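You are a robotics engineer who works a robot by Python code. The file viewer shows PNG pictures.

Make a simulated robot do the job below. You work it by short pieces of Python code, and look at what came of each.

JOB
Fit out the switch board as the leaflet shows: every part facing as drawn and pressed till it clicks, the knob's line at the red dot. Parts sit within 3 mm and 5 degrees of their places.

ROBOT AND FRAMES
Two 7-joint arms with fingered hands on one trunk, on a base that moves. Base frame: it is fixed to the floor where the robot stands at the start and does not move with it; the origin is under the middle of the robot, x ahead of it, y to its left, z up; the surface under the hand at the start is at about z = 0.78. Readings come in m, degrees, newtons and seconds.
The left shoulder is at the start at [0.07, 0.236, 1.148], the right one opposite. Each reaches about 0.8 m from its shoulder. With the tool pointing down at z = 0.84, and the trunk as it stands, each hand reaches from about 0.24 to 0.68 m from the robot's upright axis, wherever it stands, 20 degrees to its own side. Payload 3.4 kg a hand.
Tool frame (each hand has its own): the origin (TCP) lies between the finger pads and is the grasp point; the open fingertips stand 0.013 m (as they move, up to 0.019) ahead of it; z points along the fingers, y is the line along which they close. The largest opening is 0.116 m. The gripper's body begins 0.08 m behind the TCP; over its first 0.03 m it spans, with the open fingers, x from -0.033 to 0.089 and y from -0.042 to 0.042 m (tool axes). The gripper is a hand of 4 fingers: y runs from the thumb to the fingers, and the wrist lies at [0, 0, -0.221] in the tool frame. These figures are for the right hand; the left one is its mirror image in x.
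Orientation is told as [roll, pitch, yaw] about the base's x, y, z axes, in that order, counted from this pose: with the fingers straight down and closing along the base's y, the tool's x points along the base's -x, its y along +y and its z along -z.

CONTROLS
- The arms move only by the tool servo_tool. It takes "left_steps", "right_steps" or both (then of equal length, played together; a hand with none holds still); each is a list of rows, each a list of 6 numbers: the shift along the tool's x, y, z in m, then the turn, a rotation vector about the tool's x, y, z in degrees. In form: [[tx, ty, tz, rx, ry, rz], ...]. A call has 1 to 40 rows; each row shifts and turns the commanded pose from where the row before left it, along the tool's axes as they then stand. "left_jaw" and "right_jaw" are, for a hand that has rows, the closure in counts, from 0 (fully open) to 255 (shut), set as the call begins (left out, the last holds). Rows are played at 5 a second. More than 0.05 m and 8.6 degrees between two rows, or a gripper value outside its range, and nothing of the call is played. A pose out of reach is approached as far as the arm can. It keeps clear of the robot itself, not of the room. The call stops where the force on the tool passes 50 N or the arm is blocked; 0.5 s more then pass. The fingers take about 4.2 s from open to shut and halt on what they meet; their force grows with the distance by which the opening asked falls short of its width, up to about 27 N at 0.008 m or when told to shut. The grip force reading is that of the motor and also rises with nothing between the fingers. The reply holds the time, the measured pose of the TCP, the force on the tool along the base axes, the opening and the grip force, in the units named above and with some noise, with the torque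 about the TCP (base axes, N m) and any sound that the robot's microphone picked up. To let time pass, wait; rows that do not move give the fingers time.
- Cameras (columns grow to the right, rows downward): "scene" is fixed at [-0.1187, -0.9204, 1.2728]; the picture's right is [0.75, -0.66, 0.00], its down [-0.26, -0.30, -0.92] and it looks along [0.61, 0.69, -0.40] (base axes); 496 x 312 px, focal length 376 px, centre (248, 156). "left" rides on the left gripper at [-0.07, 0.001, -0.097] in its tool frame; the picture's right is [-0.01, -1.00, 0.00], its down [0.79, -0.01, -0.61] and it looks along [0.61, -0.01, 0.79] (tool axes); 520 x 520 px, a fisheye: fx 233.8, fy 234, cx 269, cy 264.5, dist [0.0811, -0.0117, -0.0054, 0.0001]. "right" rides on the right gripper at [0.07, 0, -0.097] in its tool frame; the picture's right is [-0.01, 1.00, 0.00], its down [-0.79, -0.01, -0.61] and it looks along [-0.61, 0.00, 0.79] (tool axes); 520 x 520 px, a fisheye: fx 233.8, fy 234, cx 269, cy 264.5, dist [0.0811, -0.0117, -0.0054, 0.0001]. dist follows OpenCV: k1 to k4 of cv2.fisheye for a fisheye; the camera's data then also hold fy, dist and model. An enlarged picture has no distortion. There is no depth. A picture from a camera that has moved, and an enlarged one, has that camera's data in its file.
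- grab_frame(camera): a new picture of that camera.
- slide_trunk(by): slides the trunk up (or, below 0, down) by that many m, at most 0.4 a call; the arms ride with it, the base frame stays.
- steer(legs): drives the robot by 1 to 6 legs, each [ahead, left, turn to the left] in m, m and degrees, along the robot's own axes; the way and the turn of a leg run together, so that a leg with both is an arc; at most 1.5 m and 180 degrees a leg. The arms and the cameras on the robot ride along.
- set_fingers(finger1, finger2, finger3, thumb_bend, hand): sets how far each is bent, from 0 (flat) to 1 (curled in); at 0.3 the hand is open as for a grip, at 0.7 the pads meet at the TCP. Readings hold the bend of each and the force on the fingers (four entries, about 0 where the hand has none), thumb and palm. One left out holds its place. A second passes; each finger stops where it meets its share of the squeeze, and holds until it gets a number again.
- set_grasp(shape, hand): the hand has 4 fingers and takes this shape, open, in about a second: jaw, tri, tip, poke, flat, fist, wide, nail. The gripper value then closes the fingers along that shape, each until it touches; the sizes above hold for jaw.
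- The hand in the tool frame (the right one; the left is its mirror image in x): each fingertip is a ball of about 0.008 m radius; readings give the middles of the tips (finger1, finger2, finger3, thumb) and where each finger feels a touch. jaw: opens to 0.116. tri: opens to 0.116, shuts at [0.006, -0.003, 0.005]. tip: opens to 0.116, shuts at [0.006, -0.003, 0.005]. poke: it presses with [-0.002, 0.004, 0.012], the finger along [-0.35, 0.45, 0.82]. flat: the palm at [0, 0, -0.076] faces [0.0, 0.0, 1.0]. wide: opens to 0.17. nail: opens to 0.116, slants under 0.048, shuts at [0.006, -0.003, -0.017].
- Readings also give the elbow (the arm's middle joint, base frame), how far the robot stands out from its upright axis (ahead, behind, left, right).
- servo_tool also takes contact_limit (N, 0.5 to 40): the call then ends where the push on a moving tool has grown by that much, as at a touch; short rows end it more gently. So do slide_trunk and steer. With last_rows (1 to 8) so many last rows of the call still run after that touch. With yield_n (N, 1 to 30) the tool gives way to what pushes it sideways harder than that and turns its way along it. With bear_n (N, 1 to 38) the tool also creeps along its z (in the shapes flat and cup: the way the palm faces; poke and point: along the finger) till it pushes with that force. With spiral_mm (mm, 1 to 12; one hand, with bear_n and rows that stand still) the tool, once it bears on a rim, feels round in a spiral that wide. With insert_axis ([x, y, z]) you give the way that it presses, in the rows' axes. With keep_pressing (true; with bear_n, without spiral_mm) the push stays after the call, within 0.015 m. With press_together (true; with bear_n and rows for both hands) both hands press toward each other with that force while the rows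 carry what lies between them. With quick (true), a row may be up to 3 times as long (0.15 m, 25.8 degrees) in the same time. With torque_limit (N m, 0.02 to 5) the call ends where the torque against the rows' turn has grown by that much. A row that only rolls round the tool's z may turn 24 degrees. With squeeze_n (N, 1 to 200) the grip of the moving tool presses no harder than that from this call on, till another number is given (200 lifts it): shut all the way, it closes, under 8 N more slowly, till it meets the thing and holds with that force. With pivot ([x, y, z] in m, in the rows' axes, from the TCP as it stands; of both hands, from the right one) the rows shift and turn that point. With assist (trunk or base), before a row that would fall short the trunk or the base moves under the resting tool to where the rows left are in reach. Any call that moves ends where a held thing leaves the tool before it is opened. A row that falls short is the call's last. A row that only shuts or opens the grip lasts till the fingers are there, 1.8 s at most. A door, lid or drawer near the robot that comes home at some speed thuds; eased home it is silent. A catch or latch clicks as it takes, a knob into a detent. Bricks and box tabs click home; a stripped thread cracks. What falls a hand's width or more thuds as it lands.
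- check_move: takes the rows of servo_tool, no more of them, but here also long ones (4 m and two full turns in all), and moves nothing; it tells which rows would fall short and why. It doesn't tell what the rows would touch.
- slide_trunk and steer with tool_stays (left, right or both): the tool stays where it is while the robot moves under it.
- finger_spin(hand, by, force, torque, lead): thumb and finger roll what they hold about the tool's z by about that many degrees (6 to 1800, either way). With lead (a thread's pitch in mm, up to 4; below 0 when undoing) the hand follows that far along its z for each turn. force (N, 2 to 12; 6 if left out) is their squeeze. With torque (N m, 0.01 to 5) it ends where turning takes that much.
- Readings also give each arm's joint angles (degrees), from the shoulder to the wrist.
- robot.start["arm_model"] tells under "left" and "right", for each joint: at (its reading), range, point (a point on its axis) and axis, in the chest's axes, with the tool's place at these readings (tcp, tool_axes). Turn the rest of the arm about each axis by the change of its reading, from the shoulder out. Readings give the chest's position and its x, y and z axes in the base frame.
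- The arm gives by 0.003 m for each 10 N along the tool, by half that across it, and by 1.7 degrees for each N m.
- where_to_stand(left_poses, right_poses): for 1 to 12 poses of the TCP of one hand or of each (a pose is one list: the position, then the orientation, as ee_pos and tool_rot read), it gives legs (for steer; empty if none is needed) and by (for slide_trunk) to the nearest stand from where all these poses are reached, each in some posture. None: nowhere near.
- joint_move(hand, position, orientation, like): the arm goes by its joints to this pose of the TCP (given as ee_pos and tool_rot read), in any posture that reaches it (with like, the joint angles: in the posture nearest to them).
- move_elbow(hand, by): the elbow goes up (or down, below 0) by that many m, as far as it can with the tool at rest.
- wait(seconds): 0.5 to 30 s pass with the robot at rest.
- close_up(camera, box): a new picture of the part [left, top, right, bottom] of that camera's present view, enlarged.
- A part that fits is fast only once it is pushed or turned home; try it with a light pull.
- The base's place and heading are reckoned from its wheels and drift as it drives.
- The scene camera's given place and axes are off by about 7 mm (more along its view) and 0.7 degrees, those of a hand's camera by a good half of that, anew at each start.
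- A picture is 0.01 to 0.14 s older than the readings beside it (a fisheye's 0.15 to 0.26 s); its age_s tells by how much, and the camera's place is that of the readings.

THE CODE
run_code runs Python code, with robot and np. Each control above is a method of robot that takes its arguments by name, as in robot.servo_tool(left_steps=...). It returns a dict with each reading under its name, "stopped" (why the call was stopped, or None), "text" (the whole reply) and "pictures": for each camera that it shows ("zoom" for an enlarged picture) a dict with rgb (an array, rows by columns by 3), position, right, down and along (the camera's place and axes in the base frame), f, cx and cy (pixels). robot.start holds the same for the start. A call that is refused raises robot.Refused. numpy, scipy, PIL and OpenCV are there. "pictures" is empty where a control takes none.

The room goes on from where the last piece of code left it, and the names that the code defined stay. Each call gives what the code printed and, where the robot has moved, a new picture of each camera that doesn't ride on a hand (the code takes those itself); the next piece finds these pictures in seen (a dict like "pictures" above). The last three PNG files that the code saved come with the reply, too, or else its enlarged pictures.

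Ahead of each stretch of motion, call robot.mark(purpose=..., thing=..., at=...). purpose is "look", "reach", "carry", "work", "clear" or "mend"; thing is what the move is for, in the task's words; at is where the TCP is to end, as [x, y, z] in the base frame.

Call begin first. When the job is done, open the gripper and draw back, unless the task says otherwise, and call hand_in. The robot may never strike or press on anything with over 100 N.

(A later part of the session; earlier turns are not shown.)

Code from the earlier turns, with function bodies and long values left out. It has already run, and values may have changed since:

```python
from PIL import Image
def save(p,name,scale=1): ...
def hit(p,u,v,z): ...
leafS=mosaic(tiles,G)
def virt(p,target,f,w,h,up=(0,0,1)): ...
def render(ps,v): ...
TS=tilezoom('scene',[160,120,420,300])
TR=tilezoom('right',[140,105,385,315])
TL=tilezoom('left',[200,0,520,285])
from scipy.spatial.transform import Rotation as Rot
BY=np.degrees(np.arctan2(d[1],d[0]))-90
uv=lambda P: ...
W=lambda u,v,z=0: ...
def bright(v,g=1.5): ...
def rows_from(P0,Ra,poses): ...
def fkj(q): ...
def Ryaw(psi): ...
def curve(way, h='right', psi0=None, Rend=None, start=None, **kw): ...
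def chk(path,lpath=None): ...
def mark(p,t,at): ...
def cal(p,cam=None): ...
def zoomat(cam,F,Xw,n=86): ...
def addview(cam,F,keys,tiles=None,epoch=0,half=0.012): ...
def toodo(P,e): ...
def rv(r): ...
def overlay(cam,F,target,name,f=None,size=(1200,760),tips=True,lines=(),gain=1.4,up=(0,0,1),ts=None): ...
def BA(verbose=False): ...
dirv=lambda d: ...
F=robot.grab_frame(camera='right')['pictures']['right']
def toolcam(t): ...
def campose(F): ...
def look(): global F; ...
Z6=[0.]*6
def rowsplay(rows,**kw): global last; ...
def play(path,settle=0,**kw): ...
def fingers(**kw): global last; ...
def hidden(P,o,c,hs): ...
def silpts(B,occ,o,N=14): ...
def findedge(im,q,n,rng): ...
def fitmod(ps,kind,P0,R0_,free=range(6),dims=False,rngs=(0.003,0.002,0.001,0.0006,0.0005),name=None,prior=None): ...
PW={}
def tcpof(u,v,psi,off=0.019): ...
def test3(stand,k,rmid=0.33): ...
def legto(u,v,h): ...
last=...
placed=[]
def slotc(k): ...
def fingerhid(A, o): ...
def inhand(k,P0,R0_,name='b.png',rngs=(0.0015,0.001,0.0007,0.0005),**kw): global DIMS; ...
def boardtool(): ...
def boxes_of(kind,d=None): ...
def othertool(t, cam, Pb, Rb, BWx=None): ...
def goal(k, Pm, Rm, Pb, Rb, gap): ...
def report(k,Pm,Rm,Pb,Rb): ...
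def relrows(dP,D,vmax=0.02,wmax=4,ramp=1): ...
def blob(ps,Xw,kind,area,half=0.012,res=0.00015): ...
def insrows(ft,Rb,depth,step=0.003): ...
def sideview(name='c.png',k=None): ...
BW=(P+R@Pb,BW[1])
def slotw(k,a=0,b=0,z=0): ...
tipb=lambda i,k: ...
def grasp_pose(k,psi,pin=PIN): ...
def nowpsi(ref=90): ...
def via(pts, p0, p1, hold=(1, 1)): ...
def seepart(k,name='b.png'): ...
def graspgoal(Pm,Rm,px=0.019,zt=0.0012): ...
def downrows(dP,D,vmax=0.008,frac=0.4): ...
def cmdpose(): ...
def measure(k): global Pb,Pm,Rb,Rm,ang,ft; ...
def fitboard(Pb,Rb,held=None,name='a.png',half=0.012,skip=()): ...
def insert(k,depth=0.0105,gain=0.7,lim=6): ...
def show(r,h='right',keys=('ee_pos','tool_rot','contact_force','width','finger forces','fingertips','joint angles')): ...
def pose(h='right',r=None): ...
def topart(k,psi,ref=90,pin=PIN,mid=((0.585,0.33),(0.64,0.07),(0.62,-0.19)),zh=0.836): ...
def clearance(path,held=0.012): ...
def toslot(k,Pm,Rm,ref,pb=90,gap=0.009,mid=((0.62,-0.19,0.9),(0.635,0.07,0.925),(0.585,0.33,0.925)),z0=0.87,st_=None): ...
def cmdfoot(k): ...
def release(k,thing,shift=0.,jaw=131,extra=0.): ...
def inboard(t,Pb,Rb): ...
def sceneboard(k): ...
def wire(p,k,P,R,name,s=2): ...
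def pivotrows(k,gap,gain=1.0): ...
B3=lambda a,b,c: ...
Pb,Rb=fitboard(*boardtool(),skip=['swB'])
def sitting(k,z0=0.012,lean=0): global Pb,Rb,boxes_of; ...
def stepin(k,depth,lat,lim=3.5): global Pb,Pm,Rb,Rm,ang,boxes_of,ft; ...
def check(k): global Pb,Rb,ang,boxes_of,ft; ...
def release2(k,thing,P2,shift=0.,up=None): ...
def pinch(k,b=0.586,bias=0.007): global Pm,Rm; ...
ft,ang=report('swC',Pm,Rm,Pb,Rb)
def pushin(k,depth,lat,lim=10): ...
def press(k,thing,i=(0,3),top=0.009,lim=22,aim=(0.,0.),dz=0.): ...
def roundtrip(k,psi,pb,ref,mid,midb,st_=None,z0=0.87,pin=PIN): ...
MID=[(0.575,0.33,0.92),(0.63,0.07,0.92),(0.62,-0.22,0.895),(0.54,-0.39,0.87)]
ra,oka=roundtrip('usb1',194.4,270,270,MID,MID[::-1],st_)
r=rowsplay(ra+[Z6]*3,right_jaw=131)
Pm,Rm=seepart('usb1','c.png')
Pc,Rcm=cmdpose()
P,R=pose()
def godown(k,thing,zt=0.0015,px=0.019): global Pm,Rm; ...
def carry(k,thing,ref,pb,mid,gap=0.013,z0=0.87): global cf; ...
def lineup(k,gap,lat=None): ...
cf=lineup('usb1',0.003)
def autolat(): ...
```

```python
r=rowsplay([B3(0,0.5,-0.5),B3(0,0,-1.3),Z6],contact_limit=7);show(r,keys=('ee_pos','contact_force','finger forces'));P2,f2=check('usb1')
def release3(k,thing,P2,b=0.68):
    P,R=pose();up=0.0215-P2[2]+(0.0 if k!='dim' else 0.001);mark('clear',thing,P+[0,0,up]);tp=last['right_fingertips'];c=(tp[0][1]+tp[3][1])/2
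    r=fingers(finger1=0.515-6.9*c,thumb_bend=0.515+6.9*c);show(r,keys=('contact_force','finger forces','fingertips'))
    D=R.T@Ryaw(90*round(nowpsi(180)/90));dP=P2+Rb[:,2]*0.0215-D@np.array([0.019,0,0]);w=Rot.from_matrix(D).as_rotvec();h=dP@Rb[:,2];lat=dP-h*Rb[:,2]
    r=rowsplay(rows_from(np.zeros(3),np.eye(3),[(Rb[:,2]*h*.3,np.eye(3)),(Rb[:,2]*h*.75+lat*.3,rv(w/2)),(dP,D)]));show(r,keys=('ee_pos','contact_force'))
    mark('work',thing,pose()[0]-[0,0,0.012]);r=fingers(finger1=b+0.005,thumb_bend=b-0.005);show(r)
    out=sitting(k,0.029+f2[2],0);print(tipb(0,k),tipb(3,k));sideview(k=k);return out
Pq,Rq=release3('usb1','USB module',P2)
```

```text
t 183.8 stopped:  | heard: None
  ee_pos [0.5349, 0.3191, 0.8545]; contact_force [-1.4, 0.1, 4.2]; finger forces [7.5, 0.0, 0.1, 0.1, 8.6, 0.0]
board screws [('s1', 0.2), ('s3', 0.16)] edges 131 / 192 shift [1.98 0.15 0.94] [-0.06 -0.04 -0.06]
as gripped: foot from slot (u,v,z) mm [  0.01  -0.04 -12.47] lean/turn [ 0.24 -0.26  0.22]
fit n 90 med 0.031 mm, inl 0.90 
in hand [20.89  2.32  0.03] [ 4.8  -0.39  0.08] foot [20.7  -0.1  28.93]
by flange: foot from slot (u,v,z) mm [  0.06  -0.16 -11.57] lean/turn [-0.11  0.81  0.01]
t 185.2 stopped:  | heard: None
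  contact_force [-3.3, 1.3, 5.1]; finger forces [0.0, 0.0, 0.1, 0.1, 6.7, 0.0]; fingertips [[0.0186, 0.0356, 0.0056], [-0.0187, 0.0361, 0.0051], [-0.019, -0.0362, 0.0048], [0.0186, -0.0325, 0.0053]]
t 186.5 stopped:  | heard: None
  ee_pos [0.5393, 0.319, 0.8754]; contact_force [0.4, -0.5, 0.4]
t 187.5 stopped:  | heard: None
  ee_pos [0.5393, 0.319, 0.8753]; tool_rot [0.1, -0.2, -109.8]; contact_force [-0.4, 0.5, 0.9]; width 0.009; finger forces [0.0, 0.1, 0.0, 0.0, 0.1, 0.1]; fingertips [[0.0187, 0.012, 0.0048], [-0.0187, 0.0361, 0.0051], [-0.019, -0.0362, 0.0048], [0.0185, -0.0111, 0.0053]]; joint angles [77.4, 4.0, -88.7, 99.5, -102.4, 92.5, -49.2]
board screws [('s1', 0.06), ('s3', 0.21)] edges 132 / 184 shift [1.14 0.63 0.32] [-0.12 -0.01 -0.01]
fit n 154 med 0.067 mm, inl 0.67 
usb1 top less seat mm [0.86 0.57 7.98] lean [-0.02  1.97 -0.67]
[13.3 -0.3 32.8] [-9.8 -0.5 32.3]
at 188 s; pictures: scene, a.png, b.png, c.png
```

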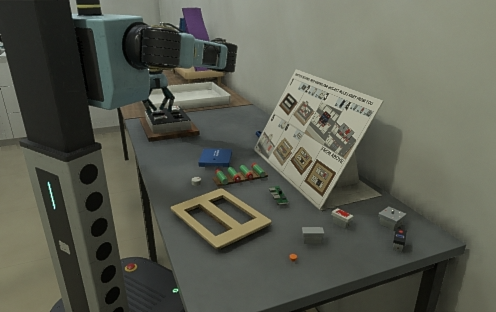

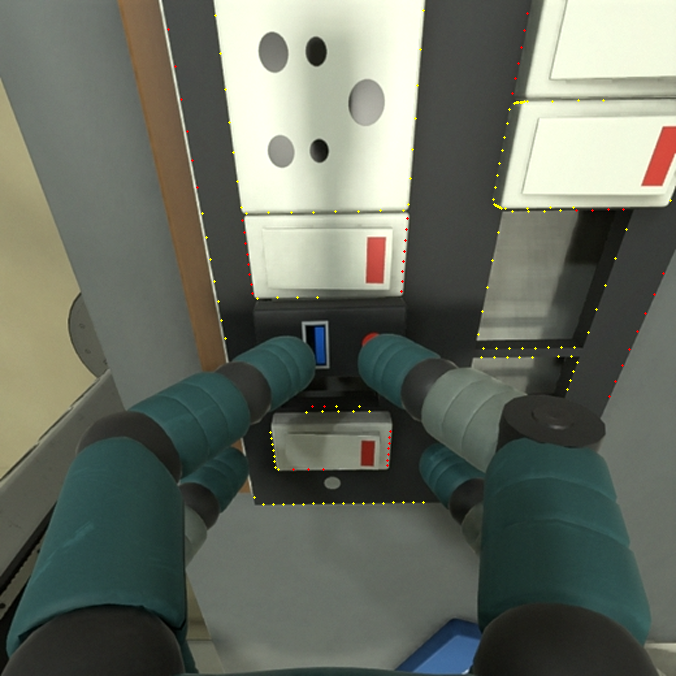

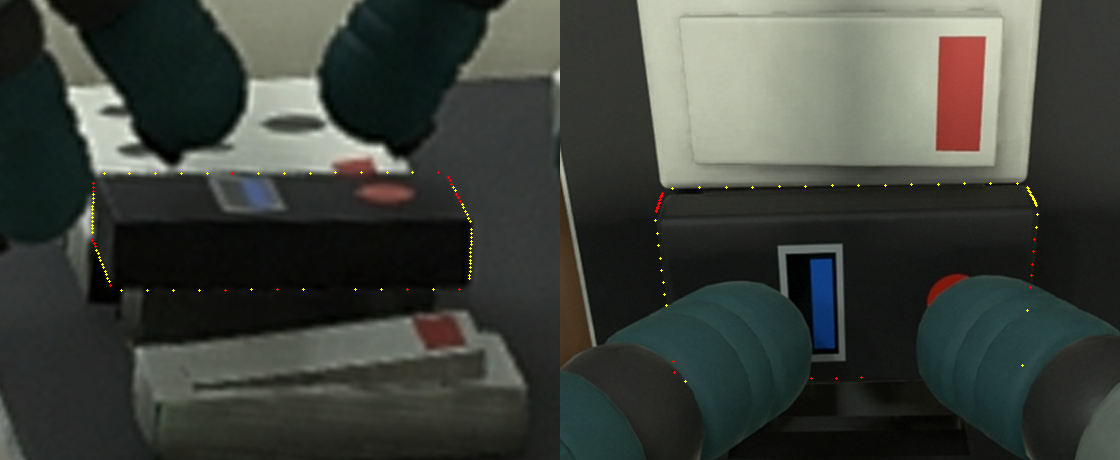

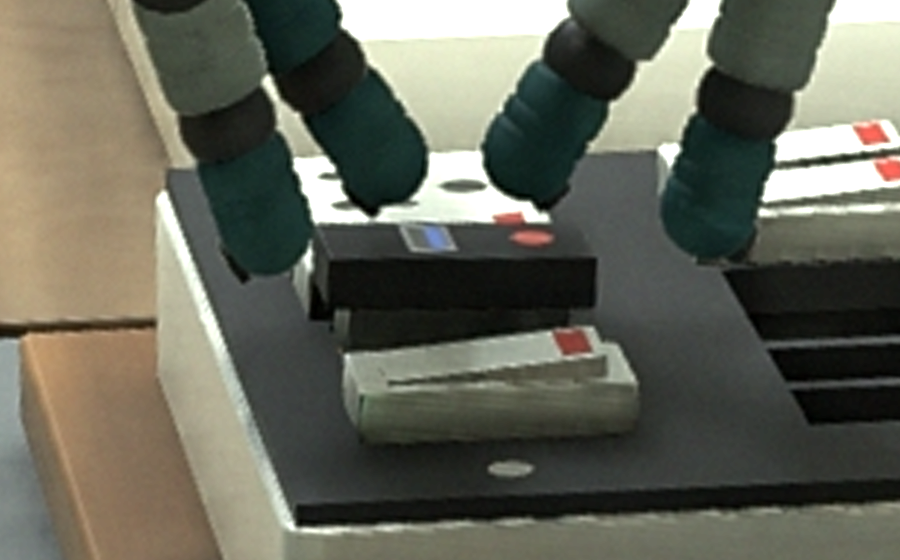

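```python
r=press('usb1','USB module',lim=20,aim=(0.0003,-0.001),dz=0.002)
```

```text
t 190.0 stopped: stopped in row 10 (right hand): the force on the tool changed by as much as | heard: snap
  ee_pos [0.5375, 0.3208, 0.8616]; contact_force [-0.6, 0.1, -0.4]; finger forces [0.1, 0.0, 0.0, 0.0, 0.0, 0.1]
at 190 s; pictures: scene, c.png
```

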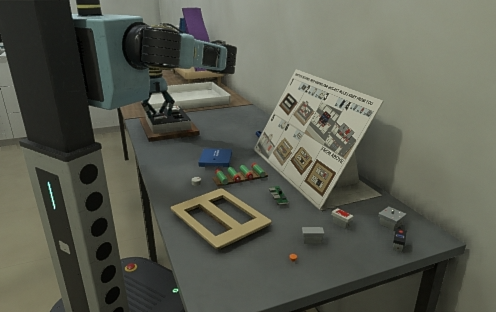

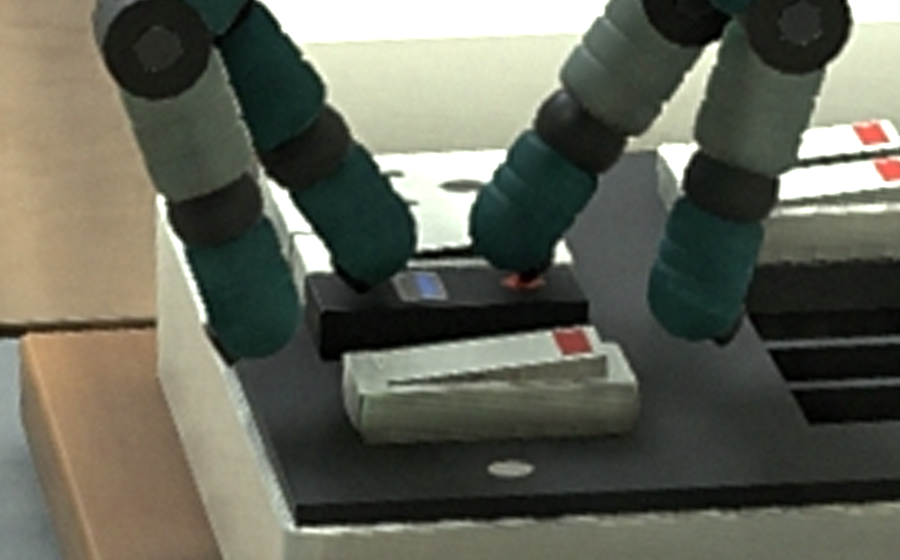

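```python
placed.append('usb1')
mark('reach','USB module',grasp_pose('usb2',132.8)[0])
r=rowsplay([[0,0,-0.008,0,0,0],[0,0,-0.016,0,0,0],[0,0,-0.01,0,0,0]],right_jaw=131)
x,y,hd=last['robot x, y, heading'];c=uv(np.array([x,y,0]));leg=legto(c[0]+0.008,c[1]-0.070,hd-BY);print(leg)
last=robot.steer(legs=[leg]);show(last);print(last['robot x, y, heading'],uv(np.r_[last['robot x, y, heading'][:2],0]));look()
Pb,Rb=fitboard(*boardtool());P,R=pose();print(uv(P+R@Pb-BW[0]))
```

```text
[-0.03423961649262474, -0.061576364478897076, -3.552713678800501e-15]
t 192.9 stopped:  | heard: None
  ee_pos [0.5209, 0.2521, 0.8964]; tool_rot [-0.1, -0.4, -110.1]; contact_force [0.0, -0.4, -0.3]; width 0.0562; finger forces [0.0, 0.0, 0.0, 0.1, 0.1, 0.0]; fingertips [[0.0192, 0.0356, 0.0044], [-0.0187, 0.0361, 0.0051], [-0.019, -0.0362, 0.0048], [0.0193, -0.0354, 0.0054]]; joint angles [79.3, 3.4, -86.8, 100.0, -99.9, 94.5, -48.2]
[0.2159, 0.0806, 15.7] [0.1758 0.149  0.    ]
board screws [('s1', 0.12), ('s2', 0.15)] edges 146 / 220 shift [3.22 0.66 0.68] [-0.08  0.01 -0.02]
[ 0.0007  0.0032 -0.0007]
at 193 s; pictures: scene, a.png
```

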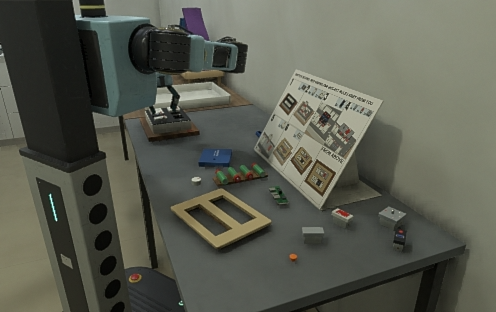

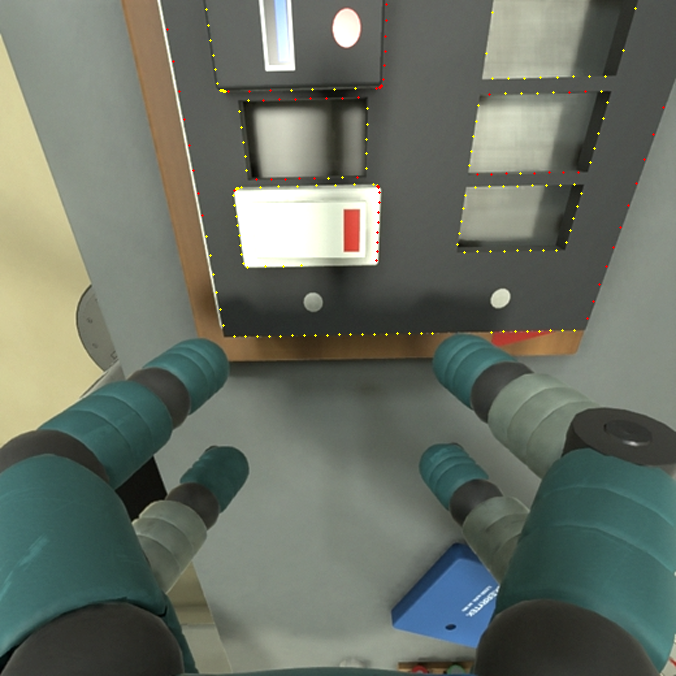

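```python
BW=(BW[0]+W(0.0001,0.0022),BW[1]);OFF=W(0.003,0.005,-0.0005)
MID=[(0.585,0.26,0.925),(0.64,0.0,0.93),(0.63,-0.26,0.90)]
ra,ok=roundtrip('usb2',132.8,90,270,MID,MID[::-1])
if ok:
    mark('reach','USB module',grasp_pose('usb2',132.8)[0]);r=rowsplay(ra+[Z6]*3);show(r)
    Pm,Rm=seepart('usb2','c.png');save(F,'a.png',1.5)
```

```text
usb2 132.8 13 (0.022, 0.059) every row is in reach
t 199.3 stopped:  | heard: None
  ee_pos [0.5463, -0.6302, 0.8359]; tool_rot [0.2, 0.0, 113.0]; contact_force [-0.5, 0.3, 0.1]; width 0.0563; finger forces [0.0, 0.1, 0.0, 0.0, 0.1, 0.0]; fingertips [[0.0192, 0.0356, 0.0044], [-0.0187, 0.0361, 0.0051], [-0.019, -0.0362, 0.0048], [0.0193, -0.0354, 0.0054]]; joint angles [85.0, 108.2, -110.9, 50.1, -71.8, 71.6, -68.6]
fit n 113 med 0.059 mm, inl 0.95 
in hand [23.4   3.68 28.46] [ 0.16 -0.17 -0.12] foot [23.31  3.6  57.46]
seen less expected (u,v,z) mm [-0.8 -3.5  1.3] [-0.    0.   -0.02]
at 199 s; pictures: scene, c.png, a.png
```

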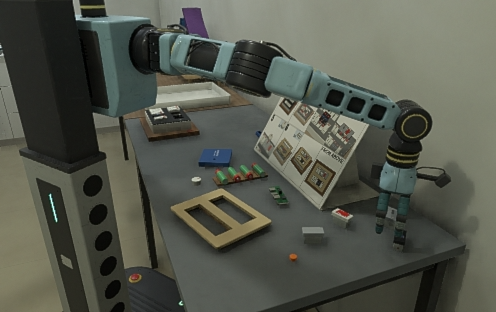

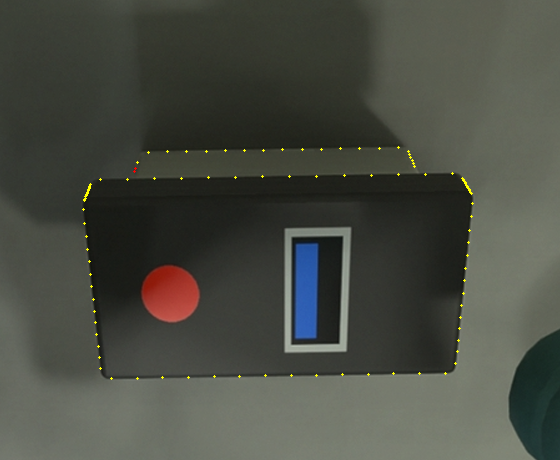

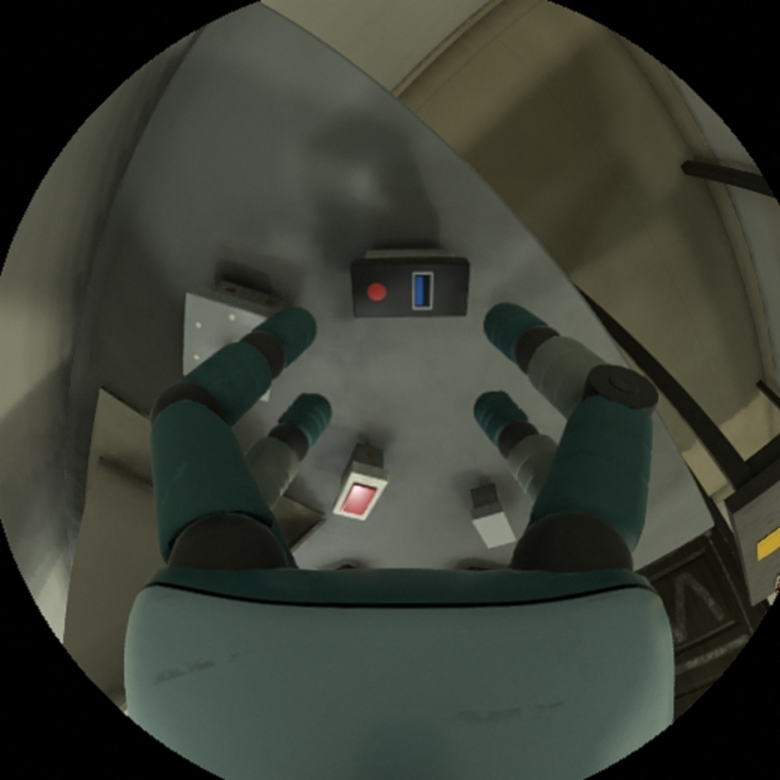

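```python
print([uv(hit(cal(F),a/1.5,b/1.5,0.7785)) for a,b in[(205,22),(160,100),(122,180)]])
OFF=W(0.0025,0.002,0.0)
MID=[(0.58,0.26,0.93),(0.632,0.0,0.94),(0.615,-0.27,0.915)]
if godown('usb2','USB module',zt=0.002) and pinch('usb2',bias=0.016): carry('usb2','USB module',133,90,MID[::-1],gap=0.016,z0=0.875)
```

```text
[array([ 0.8806, -0.4593,  0.7785]), array([ 0.8785, -0.4202,  0.7785]), array([ 0.8787, -0.3775,  0.7785])]
t 200.8 stopped:  | heard: None
  ee_pos [0.5436, -0.6346, 0.8094]; contact_force [0.6, -0.1, -0.3]; finger forces [0.0, 0.1, 0.0, 0.1, 0.0, 0.0]
fit n 120 med 0.050 mm, inl 0.90 
in hand [21.14  0.86  1.94] [-0.33  0.26 -0.22] foot [21.28  1.03 30.94]
seen less expected (u,v,z) mm [-0.5 -1.9  0.1] [-0.    0.   -0.04]
t 202.0 stopped:  | heard: None
  ee_pos [0.5435, -0.6346, 0.8095]; tool_rot [-0.3, -0.2, 112.9]; contact_force [0.0, -0.5, 0.7]; width 0.0407; finger forces [10.2, 0.0, 0.0, 0.1, 10.4, 0.1]; fingertips [[0.0195, 0.0288, 0.005], [-0.0187, 0.0361, 0.0051], [-0.019, -0.0362, 0.0048], [0.0189, -0.0273, 0.0045]]; joint angles [88.6, 104.4, -122.2, 44.1, -63.8, 67.8, -72.9]
fit n 120 med 0.042 mm, inl 0.91 
in hand [21.07 -0.27  2.42] [-0.49  0.62 -0.07] foot [21.38 -0.02 31.41]
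27 (0.038, 0.06) every row is in reach
t 208.8 stopped:  | heard: None
  ee_pos [0.5466, 0.3359, 0.8862]; tool_rot [-0.6, -0.7, 70.4]; contact_force [0.4, 0.2, -0.3]; width 0.0404; finger forces [10.2, 0.1, 0.1, 0.0, 10.3, 0.1]; fingertips [[0.0195, 0.03, 0.005], [-0.0187, 0.0361, 0.0051], [-0.019, -0.0362, 0.0048], [0.0185, -0.0267, 0.004]]; joint angles [78.1, -13.0, -85.6, 72.6, -104.1, 92.7, 120.1]
fit n 114 med 0.070 mm, inl 0.89 
in hand [20.62  1.64  2.1 ] [ 1.17 -0.43 -1.28] foot [20.4   1.05 31.09]
board screws [('s1', 0.01), ('s2', 0.06), ('s3', 0.02)] edges 186 / 239 shift [ 2.76 -1.43 -0.02] [ 0.07 -0.04  0.04]
foot from slot (u,v,z) mm [ 0.19  3.93 16.97] lean/turn [ 1.03 -1.75  1.38]
reading less camera pose (u,v,z) [ 0.9  0.3 -0.1] seen less camera pose [-1.4  2.8 -0. ]
commanded foot [-0.39  1.26 16.23]
at 209 s; pictures: scene, b.png, a.png, c.png
```

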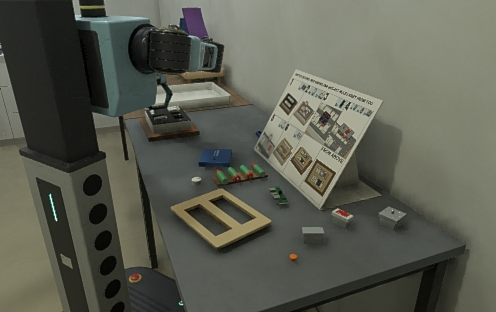

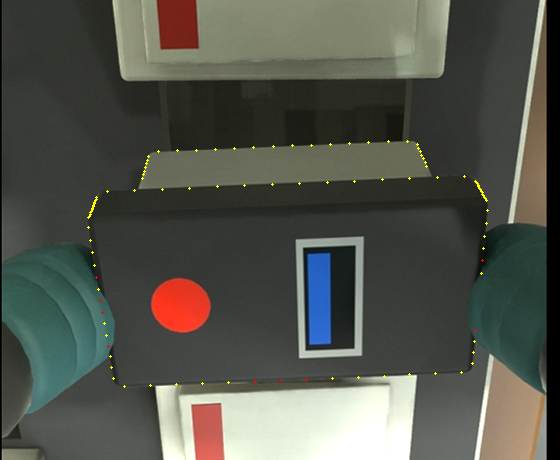

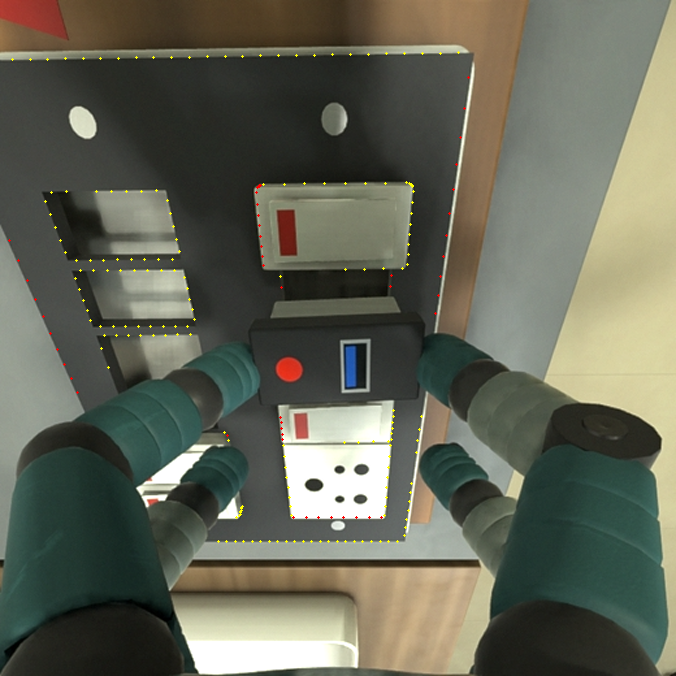

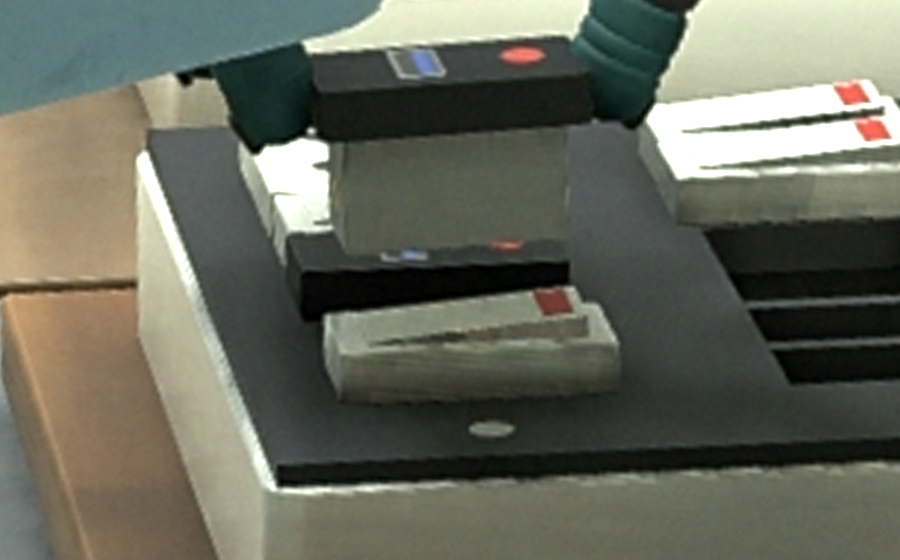

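```python
def lineup(k,gap,lat):
    dP,D=goal(k,Pm,Rm,Pb,Rb,gap);dP=dP+Rb@np.array([ft[0]+lat[0]/1e3,ft[1]+lat[1]/1e3,0.6*(ft[2]-cf[2])])
    r=rowsplay(downrows(dP,D,0.005,0.45)+[Z6]*3);print('t',r['time_s'],r['stopped'],r.get('right_mean force'));check(k);return cmdfoot(k)
cf=lineup('usb2',0.0035,(0.4,-2.9))
```

```text
t 210.2 None [0.04, -0.01, -0.03]
board screws [('s1', 0.02), ('s2', 0.08), ('s3', 0.04), ('s4', 0.05)] edges 174 / 243 shift [ 1.75 -0.13  0.58] [-0.02  0.07  0.05]
as gripped: foot from slot (u,v,z) mm [-0.91  0.14  3.97] lean/turn [-0.14 -0.04 -0.19]
fit n 89 med 0.061 mm, inl 0.74 
in hand [20.68  1.56  2.54] [ 0.5  -2.81 -1.71] foot [19.25  1.33 31.5 ]
by flange: foot from slot (u,v,z) mm [-1.16  1.29  3.56] lean/turn [2.25 0.6  0.22]
commanded foot [-0.13 -1.69  3.25]
at 210 s; pictures: scene, a.png, b.png, c.png
```

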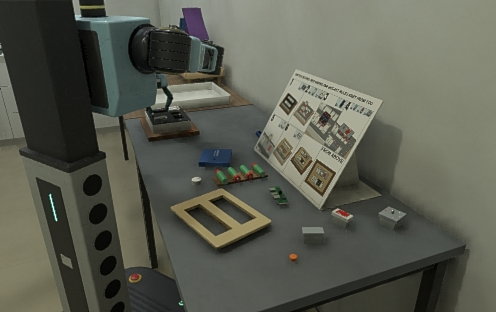

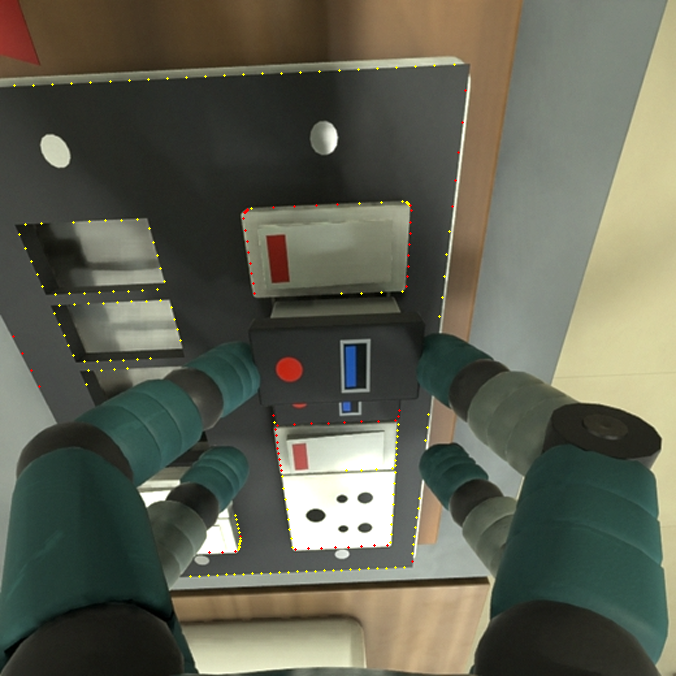

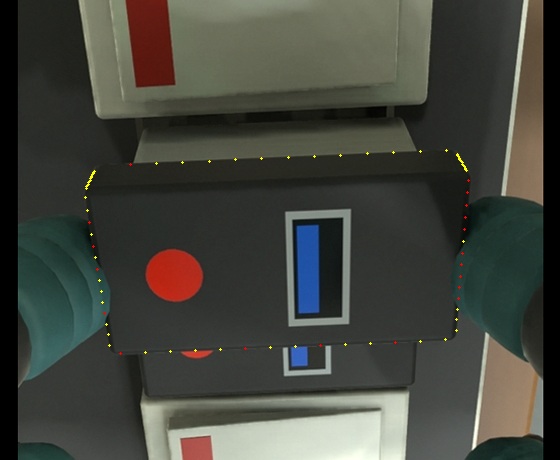

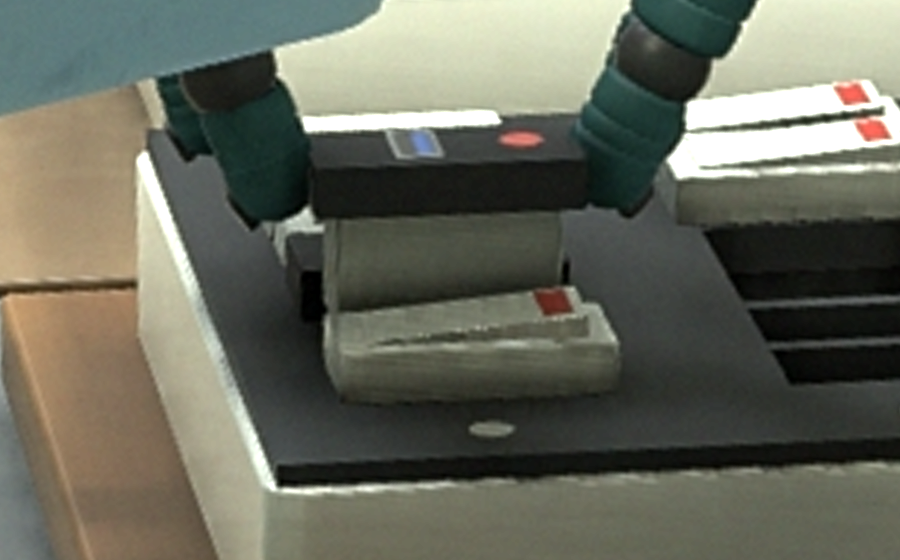

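```python
Pm,Rm=inhand('usb2',Pm,Rm);ft,ang=report('usb2',Pm,Rm,Pb,Rb)
P2,f2=pushin('usb2',10.5,(0.8,-0.7*ft[1]*1e3));print('top',(Rb.T@(P2-Pb)-slotc('usb2'))*1e3)
```

```text
fit n 117 med 0.063 mm, inl 0.79 
in hand [20.59  1.63  2.23] [ 0.79 -0.53 -1.43] foot [20.31  1.24 31.22]
foot from slot (u,v,z) mm [-1.1   0.23  3.84] lean/turn [-0.03  0.34 -0.03]
t 212.4 stopped:  | heard: None
  ee_pos [0.5446, 0.333, 0.8596]; finger forces [9.6, 0.0, 0.0, 0.1, 11.5, 0.0]; fingertips [[0.0195, 0.03, 0.005], [-0.0187, 0.0361, 0.0051], [-0.019, -0.0362, 0.0048], [0.0185, -0.0267, 0.004]]
force uvz [ 1.2382 -0.192   6.    ]
board screws [('s1', 0.01), ('s2', 0.08)] edges 185 / 248 shift [ 2.16 -0.68  0.39] [ 0.04 -0.06  0.09]
as gripped: foot from slot (u,v,z) mm [-0.71  0.35 -8.49] lean/turn [-0.21  0.23  0.04]
fit n 88 med 0.036 mm, inl 0.80 
in hand [20.72  1.56  0.85] [ 1.14  0.48 -1.5 ] foot [20.95  0.98 29.84]
by flange: foot from slot (u,v,z) mm [-0.44 -0.28 -7.11] lean/turn [-1.23 -0.11  0.12]
top [-0.5025  0.3417 21.8858]
at 212 s; pictures: scene, a.png, b.png, c.png
```

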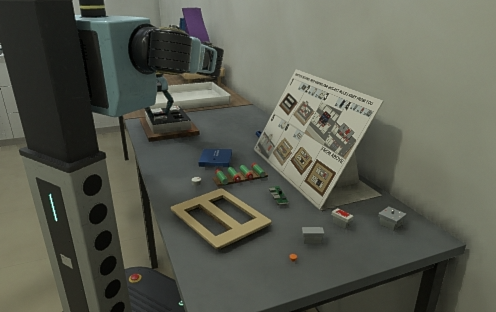

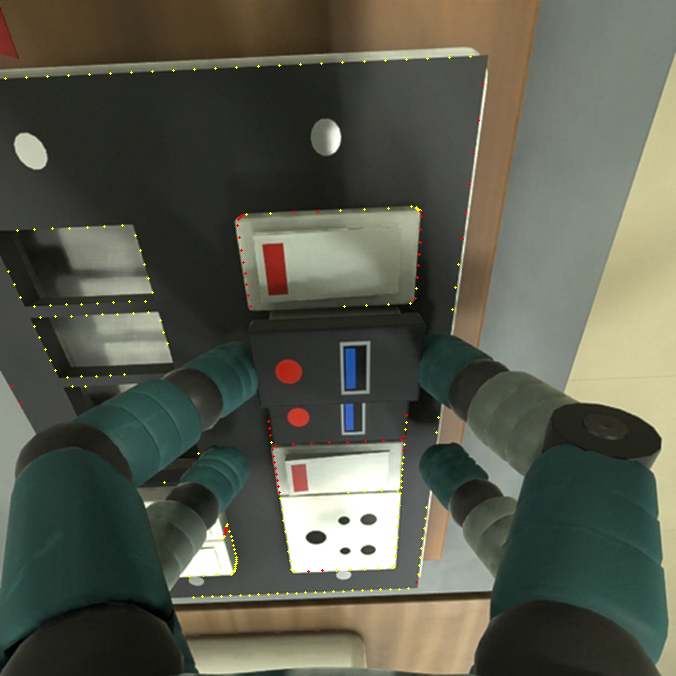

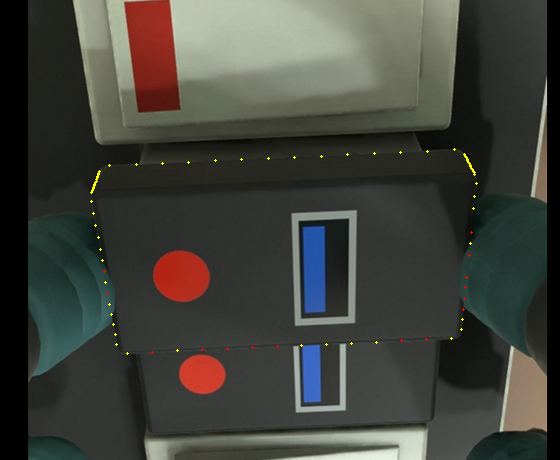

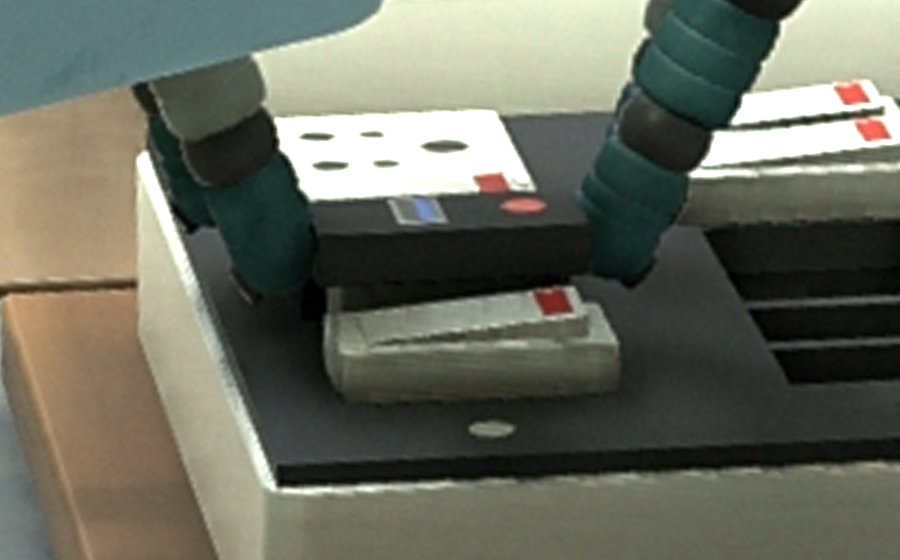

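```python
r=rowsplay([B3(0.6,-0.2,-0.3),B3(0,0,-1.3),B3(0,0,-1.5),B3(0,0,-1.4),Z6,Z6],contact_limit=8);show(r,keys=('ee_pos','contact_force','finger forces'));P2,f2=check('usb2');print('top',(Rb.T@(P2-Pb)-slotc('usb2'))*1e3)
```

```text
t 213.8 stopped:  | heard: None
  ee_pos [0.5455, 0.3326, 0.8539]; contact_force [-0.4, -0.4, 4.4]; finger forces [10.4, 0.1, 0.0, 0.0, 10.4, 0.0]
board screws [('s1', 0.01), ('s2', 0.1)] edges 149 / 238 shift [ 2.43 -1.14  0.59] [-0.05 -0.18  0.17]
as gripped: foot from slot (u,v,z) mm [ -0.55  -0.1  -14.07] lean/turn [-0.33  0.27  0.04]
fit n 89 med 0.061 mm, inl 0.74 
in hand [20.88  1.5   1.54] [ 0.35 -0.83 -2.03] foot [20.46  1.33 30.53]
by flange: foot from slot (u,v,z) mm [ -0.62  -0.23 -13.37] lean/turn [-0.02  0.71  0.63]
top [-0.2685 -0.2195 15.6254]
at 214 s; pictures: scene, a.png, b.png, c.png
```

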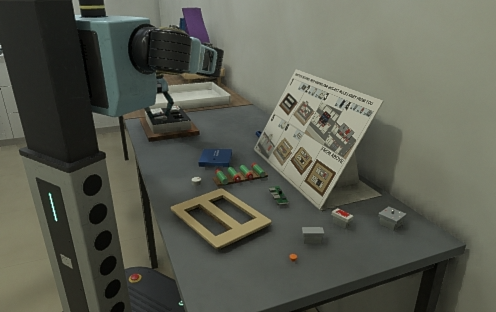

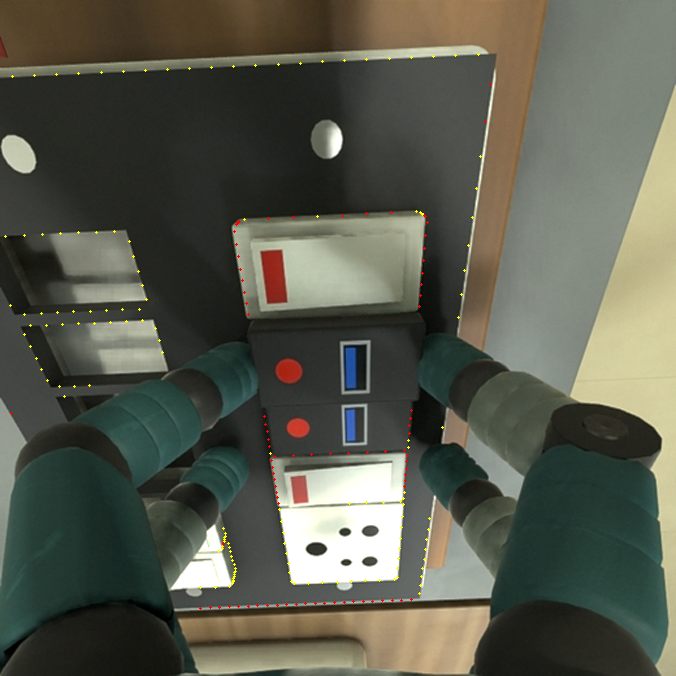

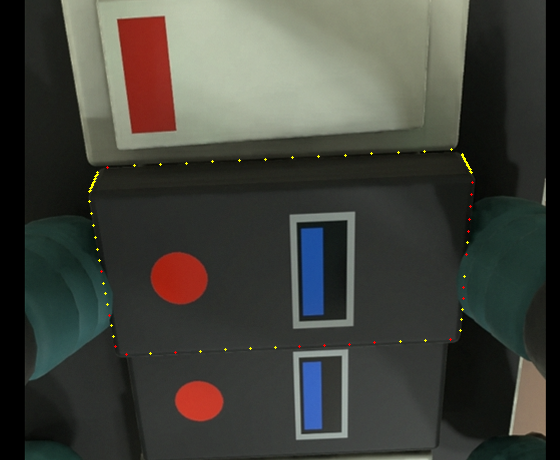

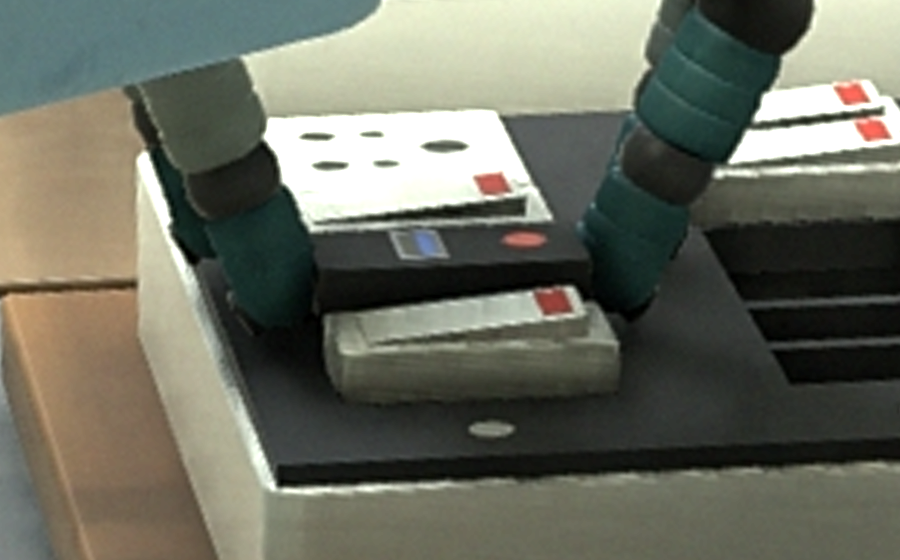

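```python
BW=(BW[0]+W(0,-0.0012),BW[1])
def release3(k,thing,P2,b=0.68,jaw=134):
    P,R=pose();mark('clear',thing,P+[0,0,0.0215-P2[2]])
    D=R.T@Ryaw(90*round(nowpsi(180)/90));dP=P2+Rb[:,2]*0.0225-D@np.array([0.019,0,0]);w=Rot.from_matrix(D).as_rotvec();n=Rb[:,2];h=dP@n;lat=dP-h*n;I=np.eye(3)
    r=rowsplay(rows_from(np.zeros(3),I,[(n*0.0005,I),(n*0.0015,I),(n*h*.35,I),(n*h*.75+lat*.3,rv(w/2)),(dP,D)]),right_jaw=jaw);show(r,keys=('ee_pos','contact_force'))
    Pq,Rq=sitting(k,0.029+f2[2],0);t=tipb(0,k);sideview(k=k)
    if t[2]-10.5<Pq[2]*1e3+0.5: print('not clear',t);return False
    mark('work',thing,pose()[0]-[0,0,0.012]);r=fingers(finger1=b+0.005,thumb_bend=b-0.005);show(r)
    sitting(k,Pq[2],0);print(tipb(0,k),tipb(3,k));sideview(k=k);return max(r['right_finger forces'])<0.5
if release3('usb2','USB module',P2): r=press('usb2','USB module',lim=20,aim=(0.,0.0005),dz=0.002)
```

```text
t 215.9 stopped:  | heard: None
  ee_pos [0.5432, 0.3329, 0.8743]; contact_force [0.1, 0.4, -0.8]
board screws [('s1', 0.03), ('s2', 0.05), ('s3', 0.04)] edges 186 / 253 shift [ 1.18 -0.49 -0.98] [ 0.1   0.02 -0.23]
fit n 165 med 0.116 mm, inl 0.55 
usb2 top less seat mm [-0.15 -0.74  6.71] lean [ 4.64  0.44 -0.41]
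t 216.9 stopped:  | heard: None
  ee_pos [0.5431, 0.3329, 0.8743]; tool_rot [0.2, -0.1, 70.3]; contact_force [0.0, 0.5, 0.2]; width 0.0111; finger forces [0.1, 0.0, 0.1, 0.0, 0.0, 0.1]; fingertips [[0.0184, 0.0131, 0.0053], [-0.0187, 0.0361, 0.0051], [-0.019, -0.0362, 0.0048], [0.0189, -0.0131, 0.0054]]; joint angles [77.0, -12.8, -86.5, 72.4, -103.9, 91.9, 120.0]
board screws [('s1', 0.01), ('s2', 0.05), ('s3', 0.02)] edges 181 / 239 shift [ 0.87 -1.    0.74] [ 0.01 -0.1   0.14]
fit n 151 med 0.122 mm, inl 0.55 
usb2 top less seat mm [-0.16 -0.74  6.66] lean [ 5.    0.09 -0.19]
[-13.7   1.7  32.1] [12.5  1.2 31.9]
t 219.5 stopped: stopped in row 10 (right hand): the force on the tool changed by as much as | heard: snap
  ee_pos [0.5428, 0.3331, 0.8629]; contact_force [-1.5, 1.0, 3.5]; finger forces [0.7, 0.0, 0.1, 0.0, 3.0, 0.1]
at 219 s; pictures: scene, a.png, b.png, c.png
```

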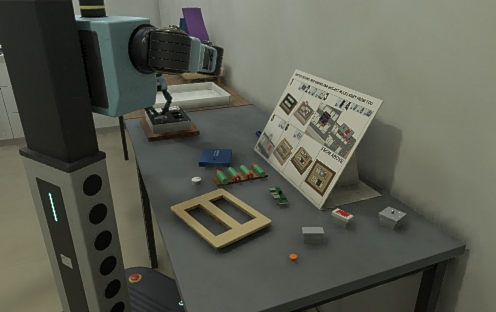

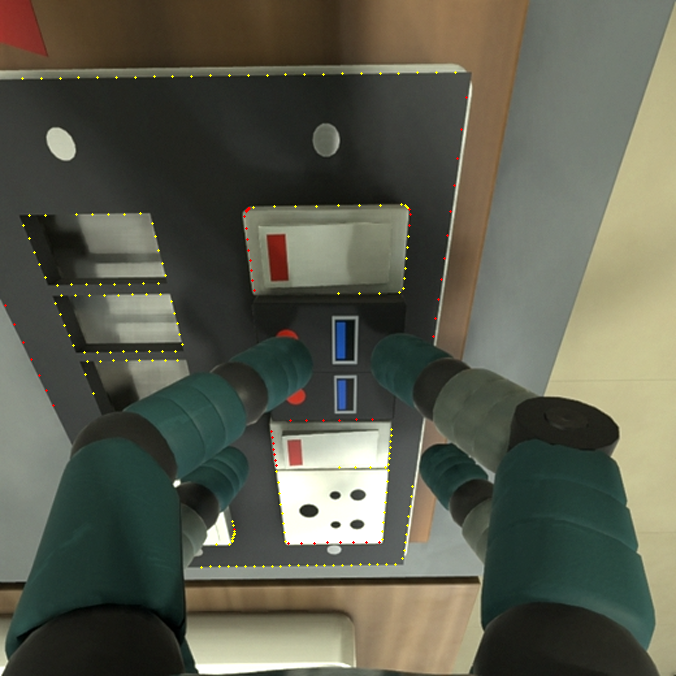

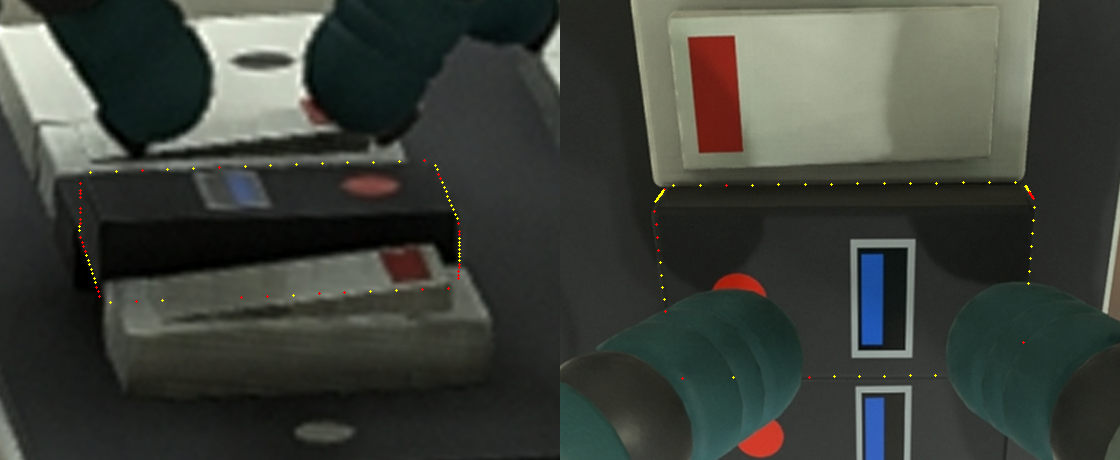

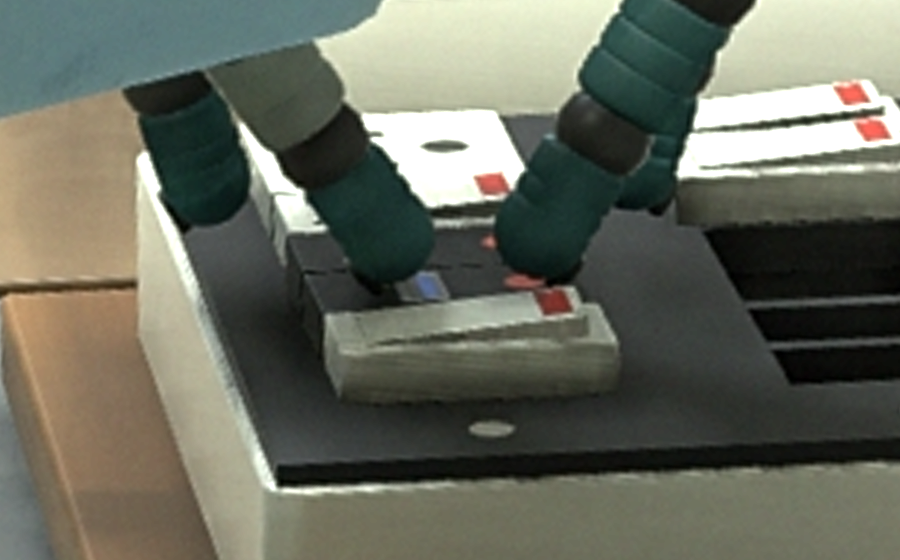

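```python
placed.append('usb2')
a=Image.fromarray(leafS[95:470,1180:1565]).resize((770,750),Image.LANCZOS);b=Image.fromarray(leafS[690:880,1250:1500]).resize((987,750),Image.LANCZOS)
Image.fromarray((np.hstack([np.array(a),np.array(b)])*1.5).clip(0,255).astype(np.uint8)).save('a.png')
out=[]
for k in('blank','ind'):
    row=[]
    for T,cam in((TR,'right'),(TL,'left'),(TS,'scene')):
        c=[cal(t,cam) for t in T];d=np.linalg.norm(c[0]['position']-PW[k][0]);row.append(np.array(bright(render(c,virt(c[0],PW[k][0]-[0,0,.012],d*5500,420,380)),1.7)))
    out.append(np.hstack(row))
Image.fromarray(np.vstack(out)).save('b.png')
```

```text
at 219 s; pictures: a.png, b.png
```

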